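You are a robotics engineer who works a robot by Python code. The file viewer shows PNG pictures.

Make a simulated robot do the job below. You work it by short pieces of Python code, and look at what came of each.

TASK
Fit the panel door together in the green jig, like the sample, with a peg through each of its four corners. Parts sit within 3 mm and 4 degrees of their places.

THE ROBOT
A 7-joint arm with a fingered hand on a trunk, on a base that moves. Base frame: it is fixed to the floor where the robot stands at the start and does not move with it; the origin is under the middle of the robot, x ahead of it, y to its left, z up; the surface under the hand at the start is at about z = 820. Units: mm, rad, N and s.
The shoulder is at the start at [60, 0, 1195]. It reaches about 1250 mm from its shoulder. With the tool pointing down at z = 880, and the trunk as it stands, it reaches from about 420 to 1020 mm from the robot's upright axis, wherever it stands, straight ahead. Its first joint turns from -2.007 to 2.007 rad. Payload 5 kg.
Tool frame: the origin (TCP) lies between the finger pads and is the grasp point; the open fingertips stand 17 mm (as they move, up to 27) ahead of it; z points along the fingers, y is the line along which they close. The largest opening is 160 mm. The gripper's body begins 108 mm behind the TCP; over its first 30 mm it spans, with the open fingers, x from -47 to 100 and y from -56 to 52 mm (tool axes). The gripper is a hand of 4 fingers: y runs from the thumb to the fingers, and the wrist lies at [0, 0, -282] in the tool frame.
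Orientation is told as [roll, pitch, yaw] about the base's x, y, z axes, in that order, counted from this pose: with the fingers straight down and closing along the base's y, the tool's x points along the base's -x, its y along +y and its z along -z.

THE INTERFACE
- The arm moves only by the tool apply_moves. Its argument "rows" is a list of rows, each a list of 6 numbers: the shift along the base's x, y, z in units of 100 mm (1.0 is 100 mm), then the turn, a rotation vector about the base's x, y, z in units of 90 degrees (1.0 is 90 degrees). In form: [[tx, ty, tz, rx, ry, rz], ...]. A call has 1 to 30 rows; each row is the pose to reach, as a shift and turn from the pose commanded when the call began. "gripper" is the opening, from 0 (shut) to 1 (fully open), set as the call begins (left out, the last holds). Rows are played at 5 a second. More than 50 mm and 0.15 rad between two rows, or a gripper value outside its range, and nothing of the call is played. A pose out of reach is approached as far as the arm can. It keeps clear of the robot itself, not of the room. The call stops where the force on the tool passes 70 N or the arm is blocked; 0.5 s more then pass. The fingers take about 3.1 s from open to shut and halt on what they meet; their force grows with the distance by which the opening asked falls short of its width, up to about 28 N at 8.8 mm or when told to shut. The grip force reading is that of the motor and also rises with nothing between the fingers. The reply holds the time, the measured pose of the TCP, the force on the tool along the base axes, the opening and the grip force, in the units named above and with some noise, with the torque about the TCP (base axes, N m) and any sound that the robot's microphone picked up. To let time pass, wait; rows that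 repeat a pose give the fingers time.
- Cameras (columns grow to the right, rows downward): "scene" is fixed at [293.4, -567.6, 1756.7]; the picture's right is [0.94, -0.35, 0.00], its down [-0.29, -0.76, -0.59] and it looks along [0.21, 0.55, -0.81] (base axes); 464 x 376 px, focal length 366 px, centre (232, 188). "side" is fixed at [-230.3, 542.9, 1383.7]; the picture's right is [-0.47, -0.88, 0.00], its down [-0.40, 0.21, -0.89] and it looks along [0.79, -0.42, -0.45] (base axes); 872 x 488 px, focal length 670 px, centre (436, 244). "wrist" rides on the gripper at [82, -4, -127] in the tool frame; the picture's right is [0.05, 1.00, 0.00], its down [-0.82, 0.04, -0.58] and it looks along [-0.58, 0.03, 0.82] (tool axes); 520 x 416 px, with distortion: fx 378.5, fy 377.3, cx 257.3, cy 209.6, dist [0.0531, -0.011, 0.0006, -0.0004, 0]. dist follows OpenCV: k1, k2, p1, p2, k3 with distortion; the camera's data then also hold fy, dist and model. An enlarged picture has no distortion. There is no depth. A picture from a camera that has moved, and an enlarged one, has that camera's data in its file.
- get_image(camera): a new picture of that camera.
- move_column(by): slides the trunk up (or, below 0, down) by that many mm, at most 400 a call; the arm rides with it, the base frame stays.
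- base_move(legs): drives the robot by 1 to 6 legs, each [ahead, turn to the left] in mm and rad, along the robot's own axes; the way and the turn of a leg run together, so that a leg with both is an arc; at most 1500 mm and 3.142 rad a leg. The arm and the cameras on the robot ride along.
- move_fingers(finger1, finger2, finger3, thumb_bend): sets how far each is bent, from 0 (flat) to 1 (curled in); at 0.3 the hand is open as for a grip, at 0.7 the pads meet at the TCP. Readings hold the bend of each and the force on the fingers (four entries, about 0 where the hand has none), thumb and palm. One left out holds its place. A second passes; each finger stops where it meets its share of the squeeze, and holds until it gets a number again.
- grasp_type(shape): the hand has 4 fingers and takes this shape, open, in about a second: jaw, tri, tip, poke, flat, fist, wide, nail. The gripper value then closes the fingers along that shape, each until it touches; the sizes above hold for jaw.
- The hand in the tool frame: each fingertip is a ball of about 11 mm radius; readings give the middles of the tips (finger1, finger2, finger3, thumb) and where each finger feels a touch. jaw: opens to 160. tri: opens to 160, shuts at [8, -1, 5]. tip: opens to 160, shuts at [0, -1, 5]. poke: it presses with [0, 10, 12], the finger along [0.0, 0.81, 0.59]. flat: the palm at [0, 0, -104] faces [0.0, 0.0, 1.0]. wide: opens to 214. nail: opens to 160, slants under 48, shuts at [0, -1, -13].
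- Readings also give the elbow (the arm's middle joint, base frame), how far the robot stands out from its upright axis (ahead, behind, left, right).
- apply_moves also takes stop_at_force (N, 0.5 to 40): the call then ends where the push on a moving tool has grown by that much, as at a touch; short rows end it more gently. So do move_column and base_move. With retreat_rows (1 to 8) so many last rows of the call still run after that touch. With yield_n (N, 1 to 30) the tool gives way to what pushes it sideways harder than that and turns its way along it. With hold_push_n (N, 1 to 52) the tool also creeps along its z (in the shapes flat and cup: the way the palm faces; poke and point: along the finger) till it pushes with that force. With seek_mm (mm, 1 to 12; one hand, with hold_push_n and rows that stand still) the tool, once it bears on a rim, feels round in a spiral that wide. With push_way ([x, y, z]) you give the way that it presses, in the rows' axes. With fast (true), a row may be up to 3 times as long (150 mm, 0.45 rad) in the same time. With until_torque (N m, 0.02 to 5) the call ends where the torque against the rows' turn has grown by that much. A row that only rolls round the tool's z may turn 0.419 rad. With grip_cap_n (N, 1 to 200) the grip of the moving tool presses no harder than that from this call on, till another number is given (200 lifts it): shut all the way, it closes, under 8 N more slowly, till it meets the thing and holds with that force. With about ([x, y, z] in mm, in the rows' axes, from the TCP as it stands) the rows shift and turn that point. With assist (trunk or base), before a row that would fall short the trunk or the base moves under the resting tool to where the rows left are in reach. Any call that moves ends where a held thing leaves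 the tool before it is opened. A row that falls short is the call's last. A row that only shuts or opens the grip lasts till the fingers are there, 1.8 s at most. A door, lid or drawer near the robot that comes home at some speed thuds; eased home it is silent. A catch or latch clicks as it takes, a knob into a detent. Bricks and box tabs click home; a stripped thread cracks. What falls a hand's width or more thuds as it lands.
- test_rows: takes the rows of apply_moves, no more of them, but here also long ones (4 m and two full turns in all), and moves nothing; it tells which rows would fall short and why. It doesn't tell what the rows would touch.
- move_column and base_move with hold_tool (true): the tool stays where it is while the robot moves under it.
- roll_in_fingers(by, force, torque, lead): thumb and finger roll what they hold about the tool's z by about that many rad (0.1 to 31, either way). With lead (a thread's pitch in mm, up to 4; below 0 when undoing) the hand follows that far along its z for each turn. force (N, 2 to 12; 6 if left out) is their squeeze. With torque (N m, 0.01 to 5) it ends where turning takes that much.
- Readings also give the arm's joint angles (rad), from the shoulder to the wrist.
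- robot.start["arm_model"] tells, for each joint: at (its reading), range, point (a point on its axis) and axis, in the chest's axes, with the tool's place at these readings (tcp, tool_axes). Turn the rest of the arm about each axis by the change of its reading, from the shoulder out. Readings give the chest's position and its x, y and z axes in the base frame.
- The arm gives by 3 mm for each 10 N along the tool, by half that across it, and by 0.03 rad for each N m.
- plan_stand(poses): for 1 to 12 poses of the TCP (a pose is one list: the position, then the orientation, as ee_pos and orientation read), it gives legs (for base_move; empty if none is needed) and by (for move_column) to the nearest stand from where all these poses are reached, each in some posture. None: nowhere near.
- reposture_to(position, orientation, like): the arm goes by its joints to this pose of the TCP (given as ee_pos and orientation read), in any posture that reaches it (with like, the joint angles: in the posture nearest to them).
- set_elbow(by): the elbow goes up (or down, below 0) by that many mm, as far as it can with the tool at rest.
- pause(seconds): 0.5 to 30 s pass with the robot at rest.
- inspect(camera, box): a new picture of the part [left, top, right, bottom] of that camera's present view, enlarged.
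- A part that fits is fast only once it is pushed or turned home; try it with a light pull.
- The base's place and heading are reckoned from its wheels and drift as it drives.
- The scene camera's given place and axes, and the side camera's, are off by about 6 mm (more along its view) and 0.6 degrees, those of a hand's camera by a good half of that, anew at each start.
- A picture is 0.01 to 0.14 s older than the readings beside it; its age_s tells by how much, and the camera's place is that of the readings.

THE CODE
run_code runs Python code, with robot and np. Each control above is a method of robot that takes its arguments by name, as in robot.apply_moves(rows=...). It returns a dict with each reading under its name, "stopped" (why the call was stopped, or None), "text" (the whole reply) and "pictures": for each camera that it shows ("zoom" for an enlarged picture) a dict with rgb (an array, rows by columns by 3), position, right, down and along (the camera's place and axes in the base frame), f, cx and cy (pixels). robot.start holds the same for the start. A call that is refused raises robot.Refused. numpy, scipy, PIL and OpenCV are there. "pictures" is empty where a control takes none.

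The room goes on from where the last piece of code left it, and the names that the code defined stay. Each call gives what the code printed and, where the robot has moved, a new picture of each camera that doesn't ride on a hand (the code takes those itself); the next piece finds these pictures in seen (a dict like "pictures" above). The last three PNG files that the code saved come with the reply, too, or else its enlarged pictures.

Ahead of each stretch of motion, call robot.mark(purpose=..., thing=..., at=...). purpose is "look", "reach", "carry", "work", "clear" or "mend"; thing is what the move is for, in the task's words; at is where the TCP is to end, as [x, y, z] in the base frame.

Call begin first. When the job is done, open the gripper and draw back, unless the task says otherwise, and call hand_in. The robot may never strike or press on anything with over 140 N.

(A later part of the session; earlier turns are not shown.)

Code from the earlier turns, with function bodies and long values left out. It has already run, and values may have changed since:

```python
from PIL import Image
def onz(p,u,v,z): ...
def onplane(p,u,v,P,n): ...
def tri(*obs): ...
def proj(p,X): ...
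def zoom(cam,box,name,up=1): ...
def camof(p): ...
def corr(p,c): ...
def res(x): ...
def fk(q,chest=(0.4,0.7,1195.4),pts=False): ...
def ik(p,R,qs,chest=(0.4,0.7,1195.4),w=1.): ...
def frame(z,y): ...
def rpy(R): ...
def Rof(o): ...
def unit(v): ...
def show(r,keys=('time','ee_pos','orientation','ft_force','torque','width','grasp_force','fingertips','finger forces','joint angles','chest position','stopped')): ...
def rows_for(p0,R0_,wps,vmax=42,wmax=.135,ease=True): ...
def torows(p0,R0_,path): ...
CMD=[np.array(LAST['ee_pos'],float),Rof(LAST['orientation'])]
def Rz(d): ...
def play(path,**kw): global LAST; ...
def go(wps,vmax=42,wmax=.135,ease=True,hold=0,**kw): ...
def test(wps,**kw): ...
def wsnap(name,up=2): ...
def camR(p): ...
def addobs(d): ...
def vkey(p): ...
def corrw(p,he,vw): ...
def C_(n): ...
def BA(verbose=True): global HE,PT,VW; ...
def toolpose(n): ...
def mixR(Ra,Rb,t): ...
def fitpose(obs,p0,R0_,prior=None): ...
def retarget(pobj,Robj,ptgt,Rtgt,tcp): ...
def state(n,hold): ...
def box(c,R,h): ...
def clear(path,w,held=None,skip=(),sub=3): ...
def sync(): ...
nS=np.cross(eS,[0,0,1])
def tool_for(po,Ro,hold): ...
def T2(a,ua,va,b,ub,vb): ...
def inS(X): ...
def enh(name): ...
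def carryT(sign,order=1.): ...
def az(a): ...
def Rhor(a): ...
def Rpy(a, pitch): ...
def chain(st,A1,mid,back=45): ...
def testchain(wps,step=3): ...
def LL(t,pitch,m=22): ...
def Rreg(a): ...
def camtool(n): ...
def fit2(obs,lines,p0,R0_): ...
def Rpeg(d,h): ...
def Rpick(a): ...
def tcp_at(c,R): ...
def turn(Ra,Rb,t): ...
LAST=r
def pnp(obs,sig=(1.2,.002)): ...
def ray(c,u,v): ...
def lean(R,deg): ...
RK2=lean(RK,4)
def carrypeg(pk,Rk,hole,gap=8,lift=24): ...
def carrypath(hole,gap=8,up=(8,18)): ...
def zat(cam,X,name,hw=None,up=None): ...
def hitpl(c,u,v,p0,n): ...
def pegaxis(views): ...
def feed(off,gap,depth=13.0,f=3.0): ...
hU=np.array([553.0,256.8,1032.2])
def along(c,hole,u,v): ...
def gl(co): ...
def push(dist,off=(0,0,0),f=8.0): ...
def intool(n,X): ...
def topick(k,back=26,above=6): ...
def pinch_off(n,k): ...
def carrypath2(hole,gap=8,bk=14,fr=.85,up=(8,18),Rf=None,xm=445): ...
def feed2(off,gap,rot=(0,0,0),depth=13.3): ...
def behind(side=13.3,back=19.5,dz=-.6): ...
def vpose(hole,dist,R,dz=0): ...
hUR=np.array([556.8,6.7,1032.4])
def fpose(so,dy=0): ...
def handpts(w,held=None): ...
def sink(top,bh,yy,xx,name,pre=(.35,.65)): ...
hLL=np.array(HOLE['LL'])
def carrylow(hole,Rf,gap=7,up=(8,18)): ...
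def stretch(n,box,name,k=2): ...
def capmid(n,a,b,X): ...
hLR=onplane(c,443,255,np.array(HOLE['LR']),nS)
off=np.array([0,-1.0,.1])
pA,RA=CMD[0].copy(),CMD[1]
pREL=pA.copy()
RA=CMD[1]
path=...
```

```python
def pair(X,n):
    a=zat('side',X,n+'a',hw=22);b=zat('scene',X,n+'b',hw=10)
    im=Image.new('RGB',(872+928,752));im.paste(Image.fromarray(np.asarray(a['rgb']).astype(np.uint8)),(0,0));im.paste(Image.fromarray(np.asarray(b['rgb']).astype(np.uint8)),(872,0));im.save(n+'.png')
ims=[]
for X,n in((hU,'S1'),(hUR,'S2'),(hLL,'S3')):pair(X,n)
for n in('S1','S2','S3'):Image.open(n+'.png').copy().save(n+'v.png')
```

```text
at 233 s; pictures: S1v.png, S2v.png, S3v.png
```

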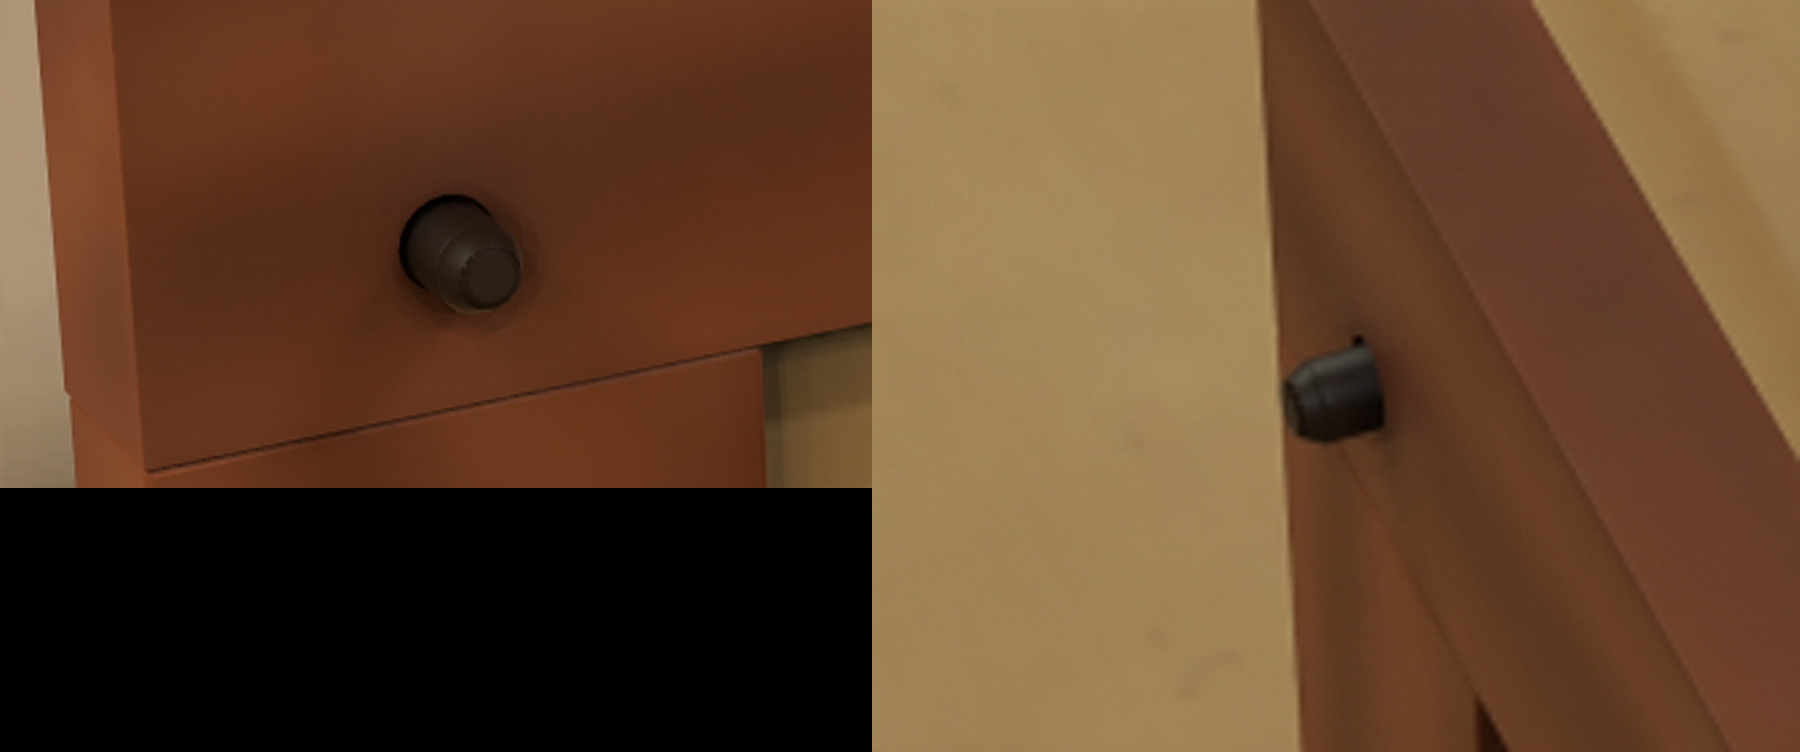

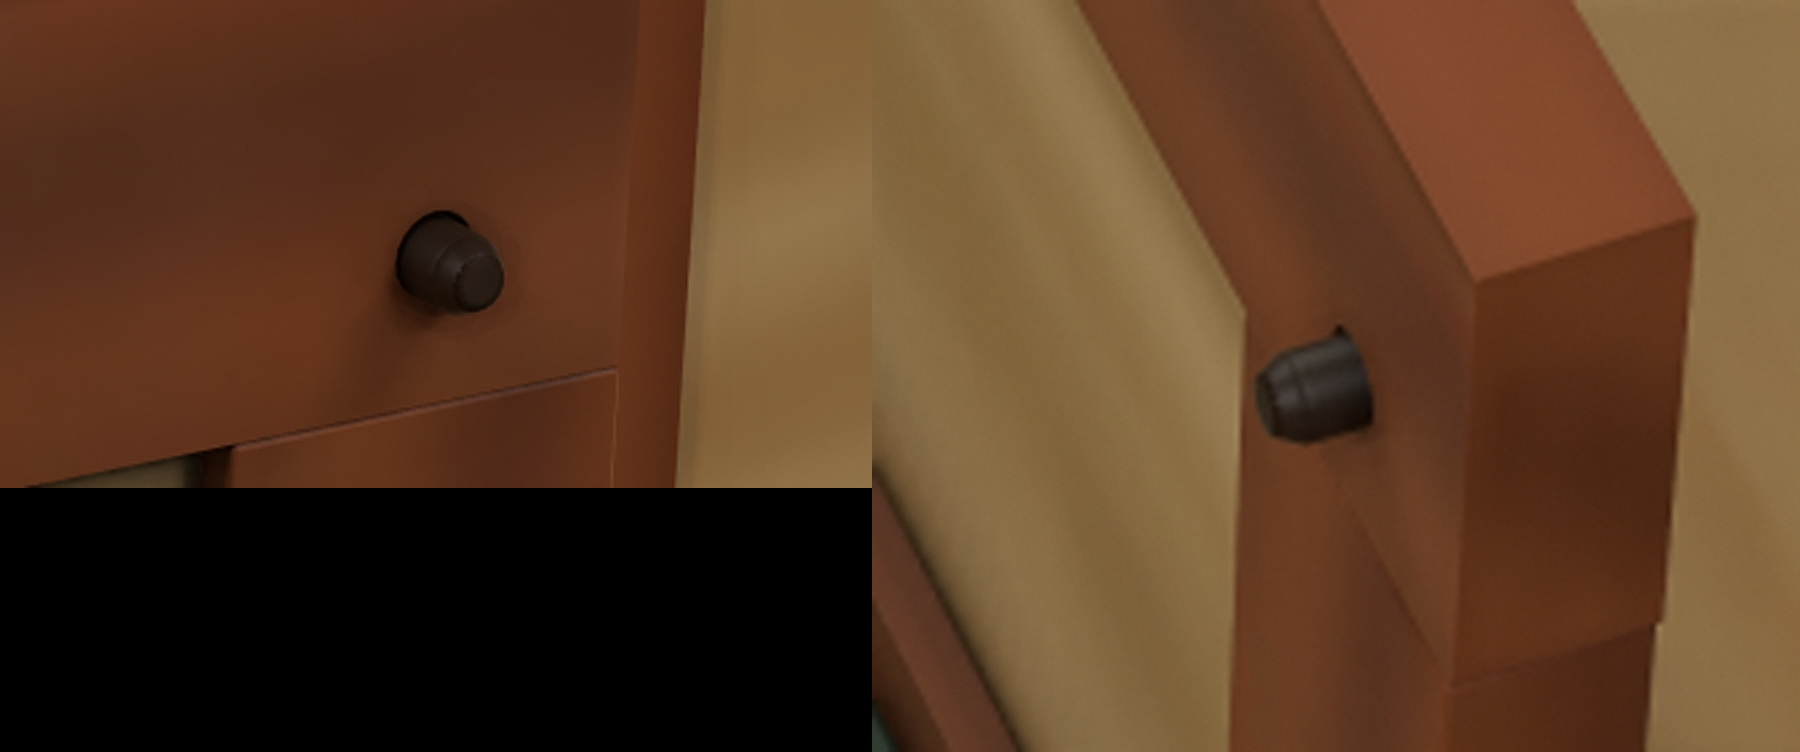

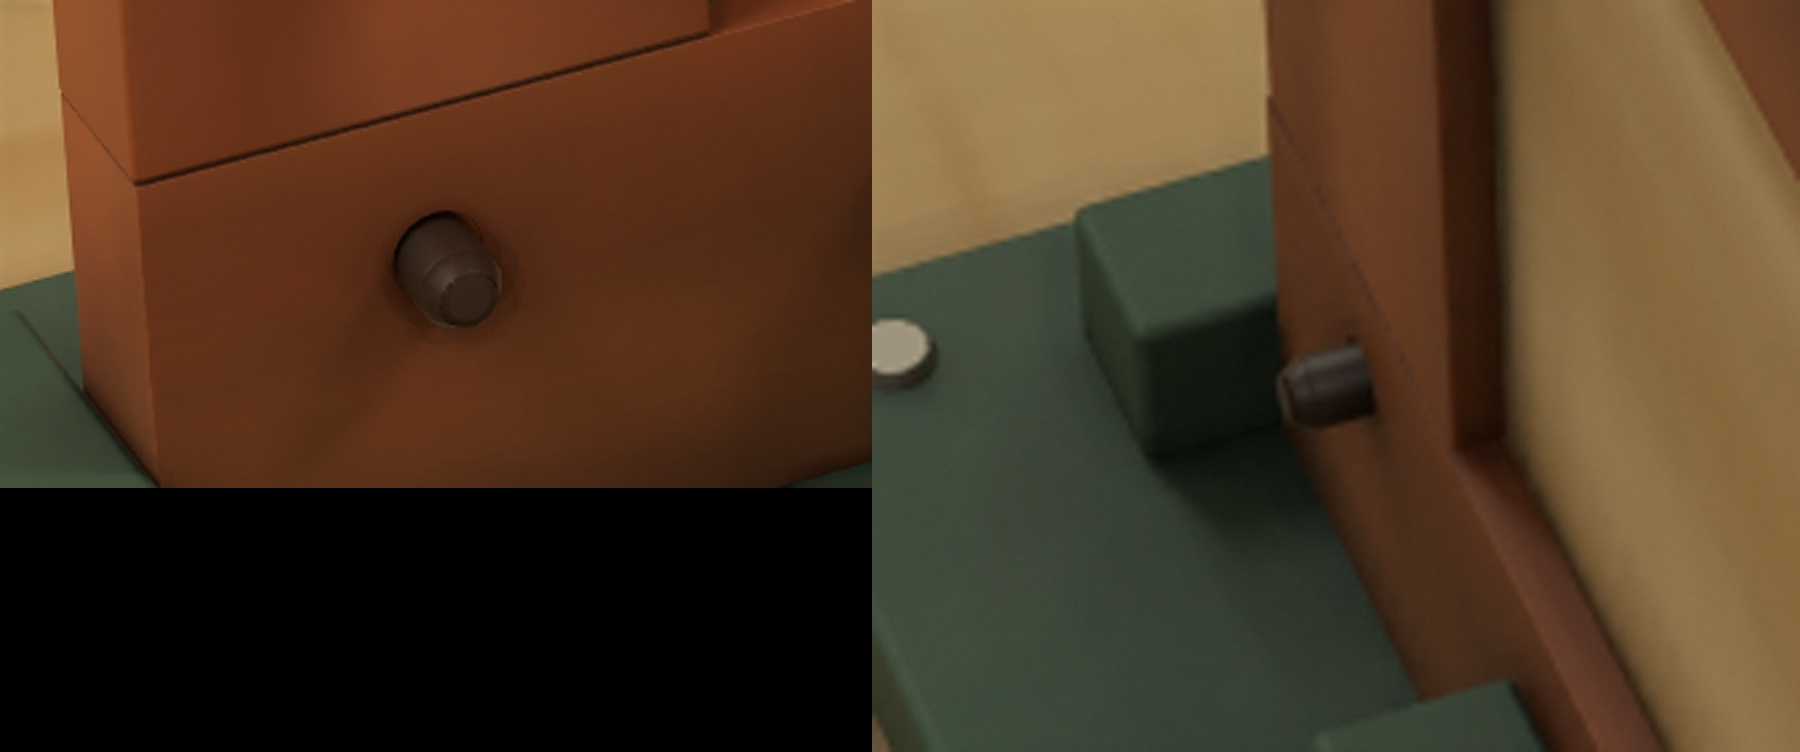

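```python
for n,ha,hb,ea,eb in(('S1',(446,243),(1368,383),(491,278),(1293,408)),('S2',(435,255),(1354,377),(479,282),(1267,405)),('S3',(438,254),(1362,380),(470,298),(1287,400))):
    a,e1=T2(n+'a',*ha,n+'b',hb[0]-872,hb[1]);b,e2=T2(n+'a',*ea,n+'b',eb[0]-872,eb[1]);print(n,a,round(float((a-b)@nS),1),e1,e2)
pA,RA=CMD[0].copy(),CMD[1]
wp=[(pA-20*nS+[0,0,3],mixR(RA,RK2,.02)),(pA-55*nS+[0,-3,35],mixR(RA,RK2,.17)),(np.array([415,-5,985.]),mixR(RA,RK2,.5))]
path=rows_for(pA,RA,wp,vmax=32,wmax=.135);print(len(path))
for i,w in((1,12),(2,22),(4,44),(len(path),96)):print(i,w);clear(path[:i],w,skip=('table','panel','railA','stile','railB','top'))
print(robot.test_rows(rows=torows(*CMD,path))['text'][:200])
```

```text
S1 [ 553.6  256.6 1032.7] 7.7 [0.0, 0.0] [0.2, 0.2]
S2 [ 557.     6.8 1032.7] 7.6 [0.2, 0.2] [0.1, 0.1]
S3 [553.1 256.1 872.8] 8.2 [0.0, 0.0] [0.1, 0.1]
9
1 12
   jigbase (22.4, 1, [-7.0, -20.0, 18.0]) [22.4]
   jaws (11.5, 1, [0.0, -26.0, -10.0]) [11.5]
2 22
   jigbase (22.3, 1, [-7.0, -25.0, 18.0]) [22.3, 26.5]
   jaws (7.7, 1, [0.0, -30.0, -10.0]) [7.7, 17.6]
4 44
   jigbase (22.0, 1, [-7.0, -36.0, 18.0]) [22.0, 26.5, 36.6, 54.1]
   jaws (-1.2, 1, [0.0, -37.0, -3.0]) [-1.2, 8.9, 25.6, 42.9]
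9 96
   jigbase (21.3, 1, [-7.0, -62.0, 18.0]) [21.3, 26.4, 36.2, 54.4, 74.5, 92.9, 111.2, 129.3, 144.2]
   jaws (-13.6, 1, [0.0, -60.0, 4.0]) [-13.6, 1.8, 19.1, 37.0, 56.0, 74.8, 93.4, 110.7, 124.8]
every row is in reach
fingertips at the last pose, as now bent (base frame): [[380.0, -117.0, 979.0], [414.0, -11.0, 977.0], [341.0, -78.0, 953.0], [421.0, 4.0, 982.0]]
at 233 s; pictures: scene, side
```

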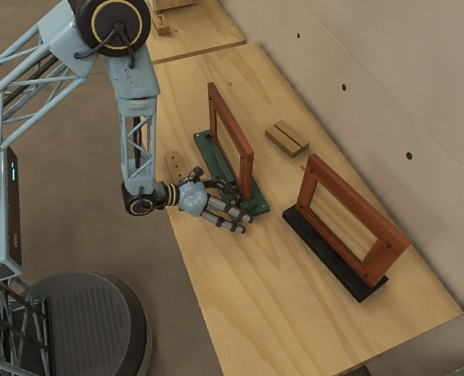

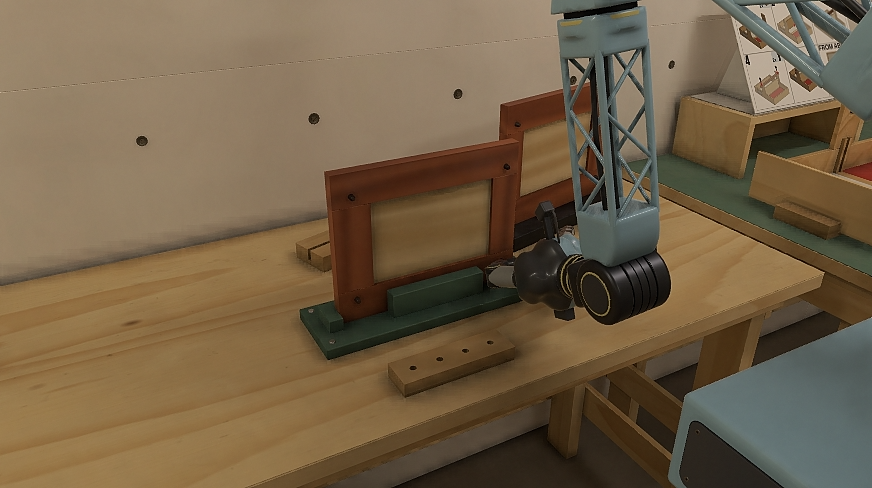

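```python
robot.mark(purpose='clear',thing='panel door',at=[float(x) for x in path[-1][0]])
r=play(path,gripper=1.0)
pair(hLR,'S4');zoom('side',[285,120,575,370],'S5',2);zoom('scene',[150,60,420,310],'S6',2);Image.open('S4.png').copy().save('S4v.png')
```

```text
time: 235.0; ee_pos: [415.5, -6.2, 983.4]; orientation: [-0.202, 0.394, 2.539]; ft_force: [-0.5, -0.4, 0.5]; torque: [0.02, 0.03, 0.02]; width: 159.3; grasp_force: 0.0; fingertips: [[29.8, 123.3, -14.7], [0.2, 90.3, 6.6], [-29.9, 125.4, -15.0], [-0.1, -93.0, 3.8]]; finger forces: [0.0, 0.1, 0.1, 0.0, 0.0, 0.1]; joint angles: [-0.084, 0.342, -0.068, 2.442, 0.403, -0.087, 1.745]; chest position: [-174.0, -0.5, 1198.5]; stopped: None
at 235 s; pictures: scene, side, S5.png, S6.png, S4v.png
```

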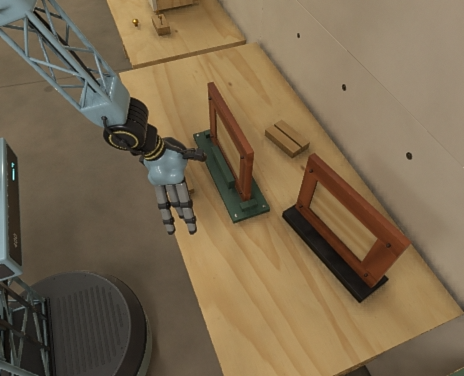

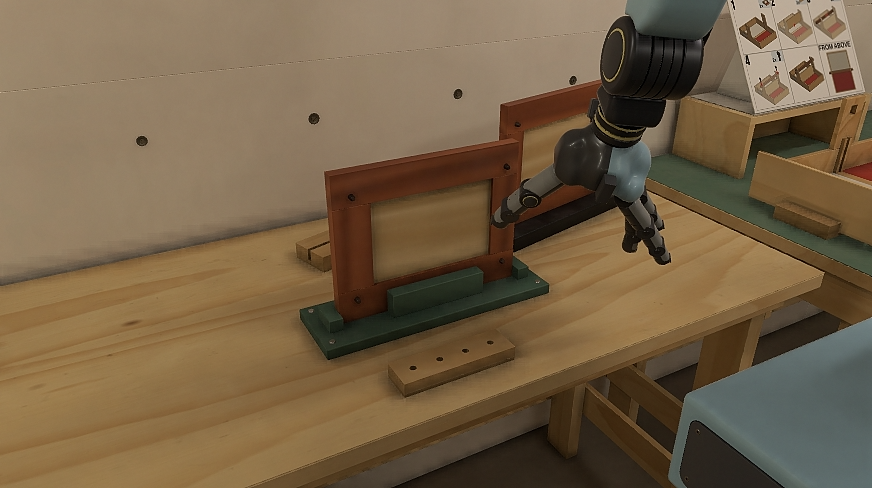

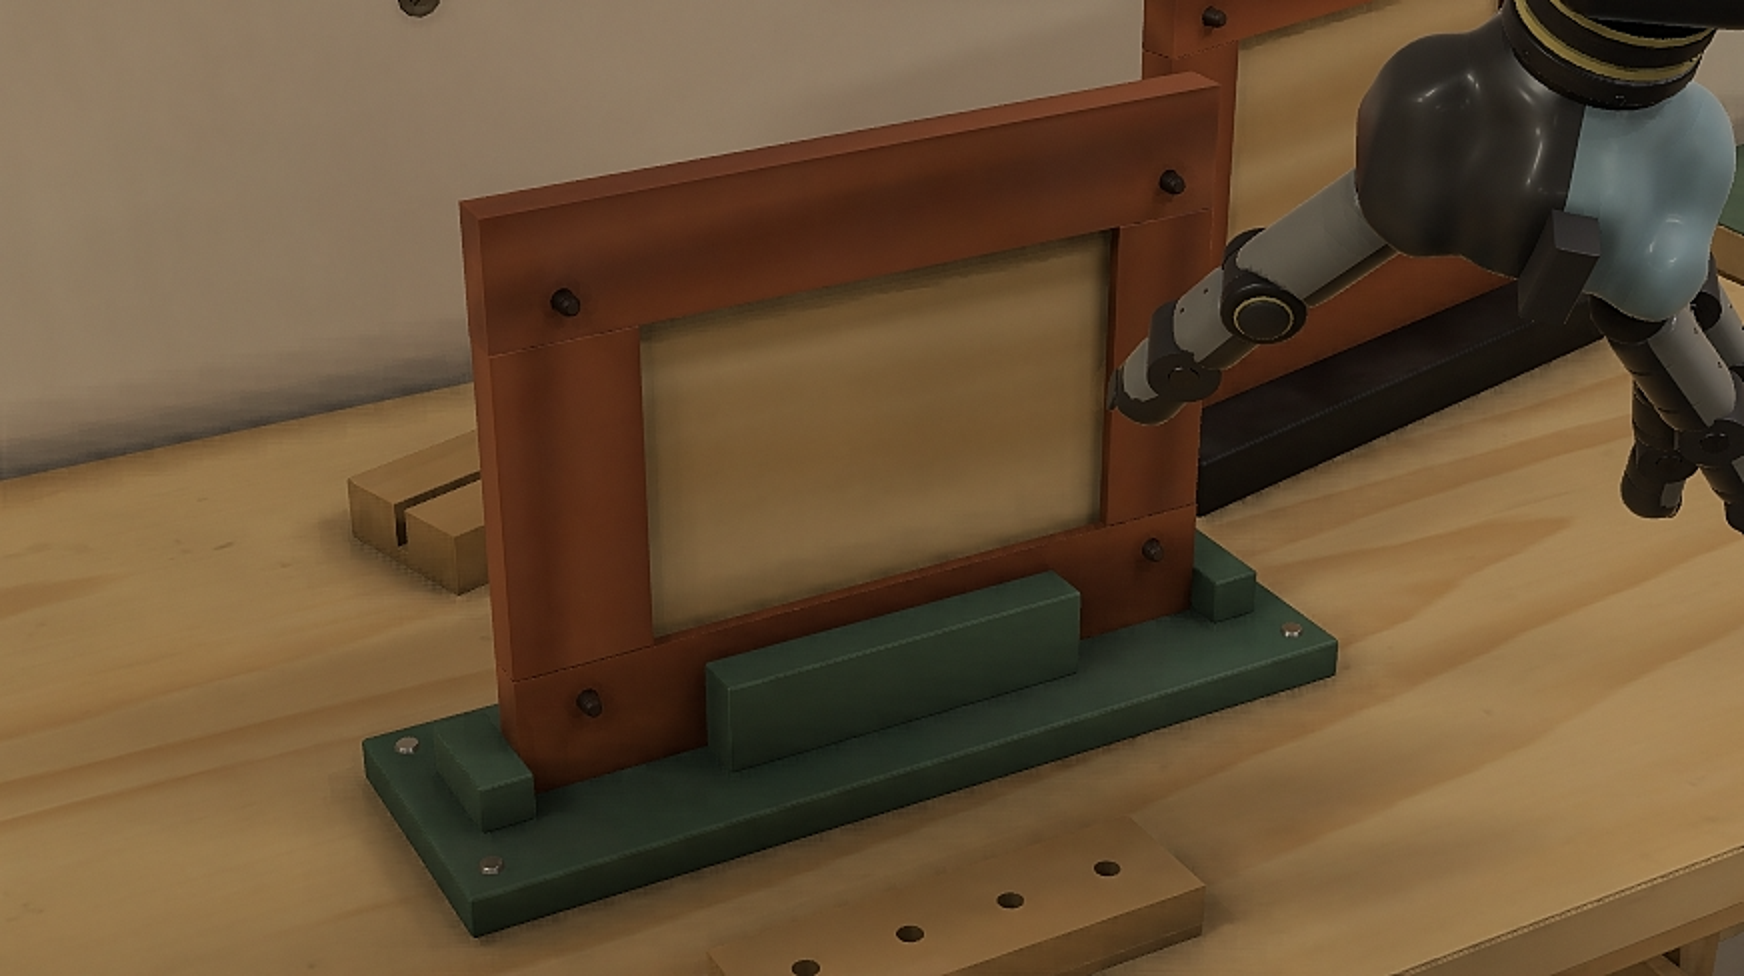

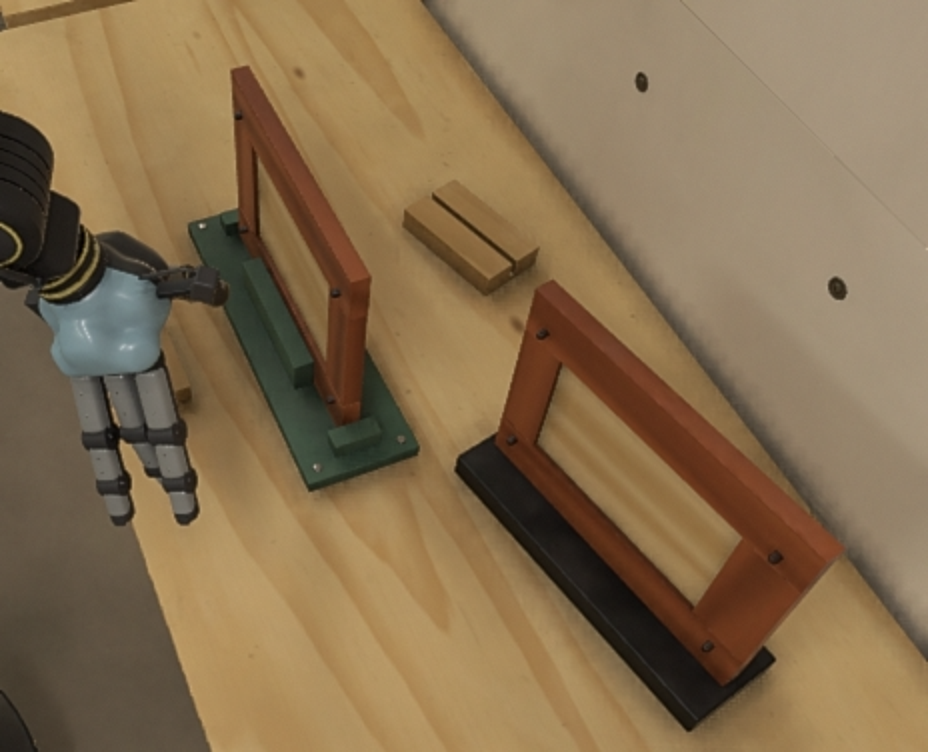

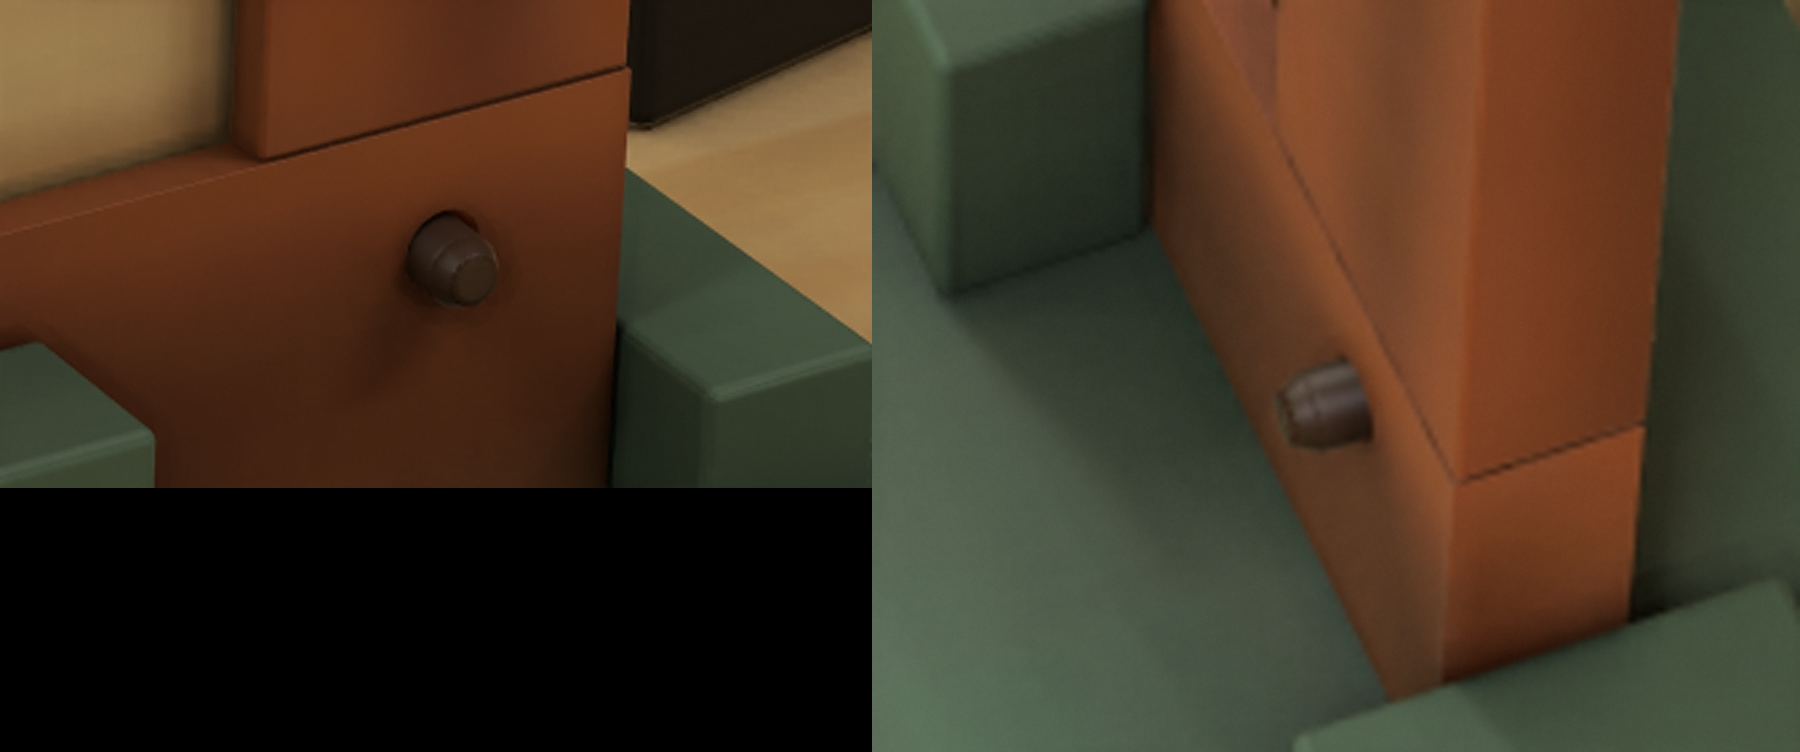

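```python
a,e1=T2('S4a',444,252,'S4b',1358-872,398);b,e2=T2('S4a',473,281,'S4b',1284-872,422);print(a,round(float((a-b)@nS),1),e1,e2)
print('lean deg',np.degrees((553.6-553.1)/160),np.degrees((557.0-a[0])/160))
Rt=Rof(LAST['orientation']);print([(np.array(LAST['ee_pos'])+Rt@np.array(t)).round(0) for t in LAST['fingertips']])
```

```text
[556.4   6.6 872.6] 6.9 [0.3, 0.3] [0.2, 0.2]
lean deg 0.17904931097838228 0.21485917317406686
[array([ 371., -126.,  985.]), array([374., -83., 961.]), array([325., -97., 962.]), array([463.,  73., 997.])]
at 235 s; pictures: none, as the robot has not moved
```

Request:
hand_in()

```text
Handed in.
```

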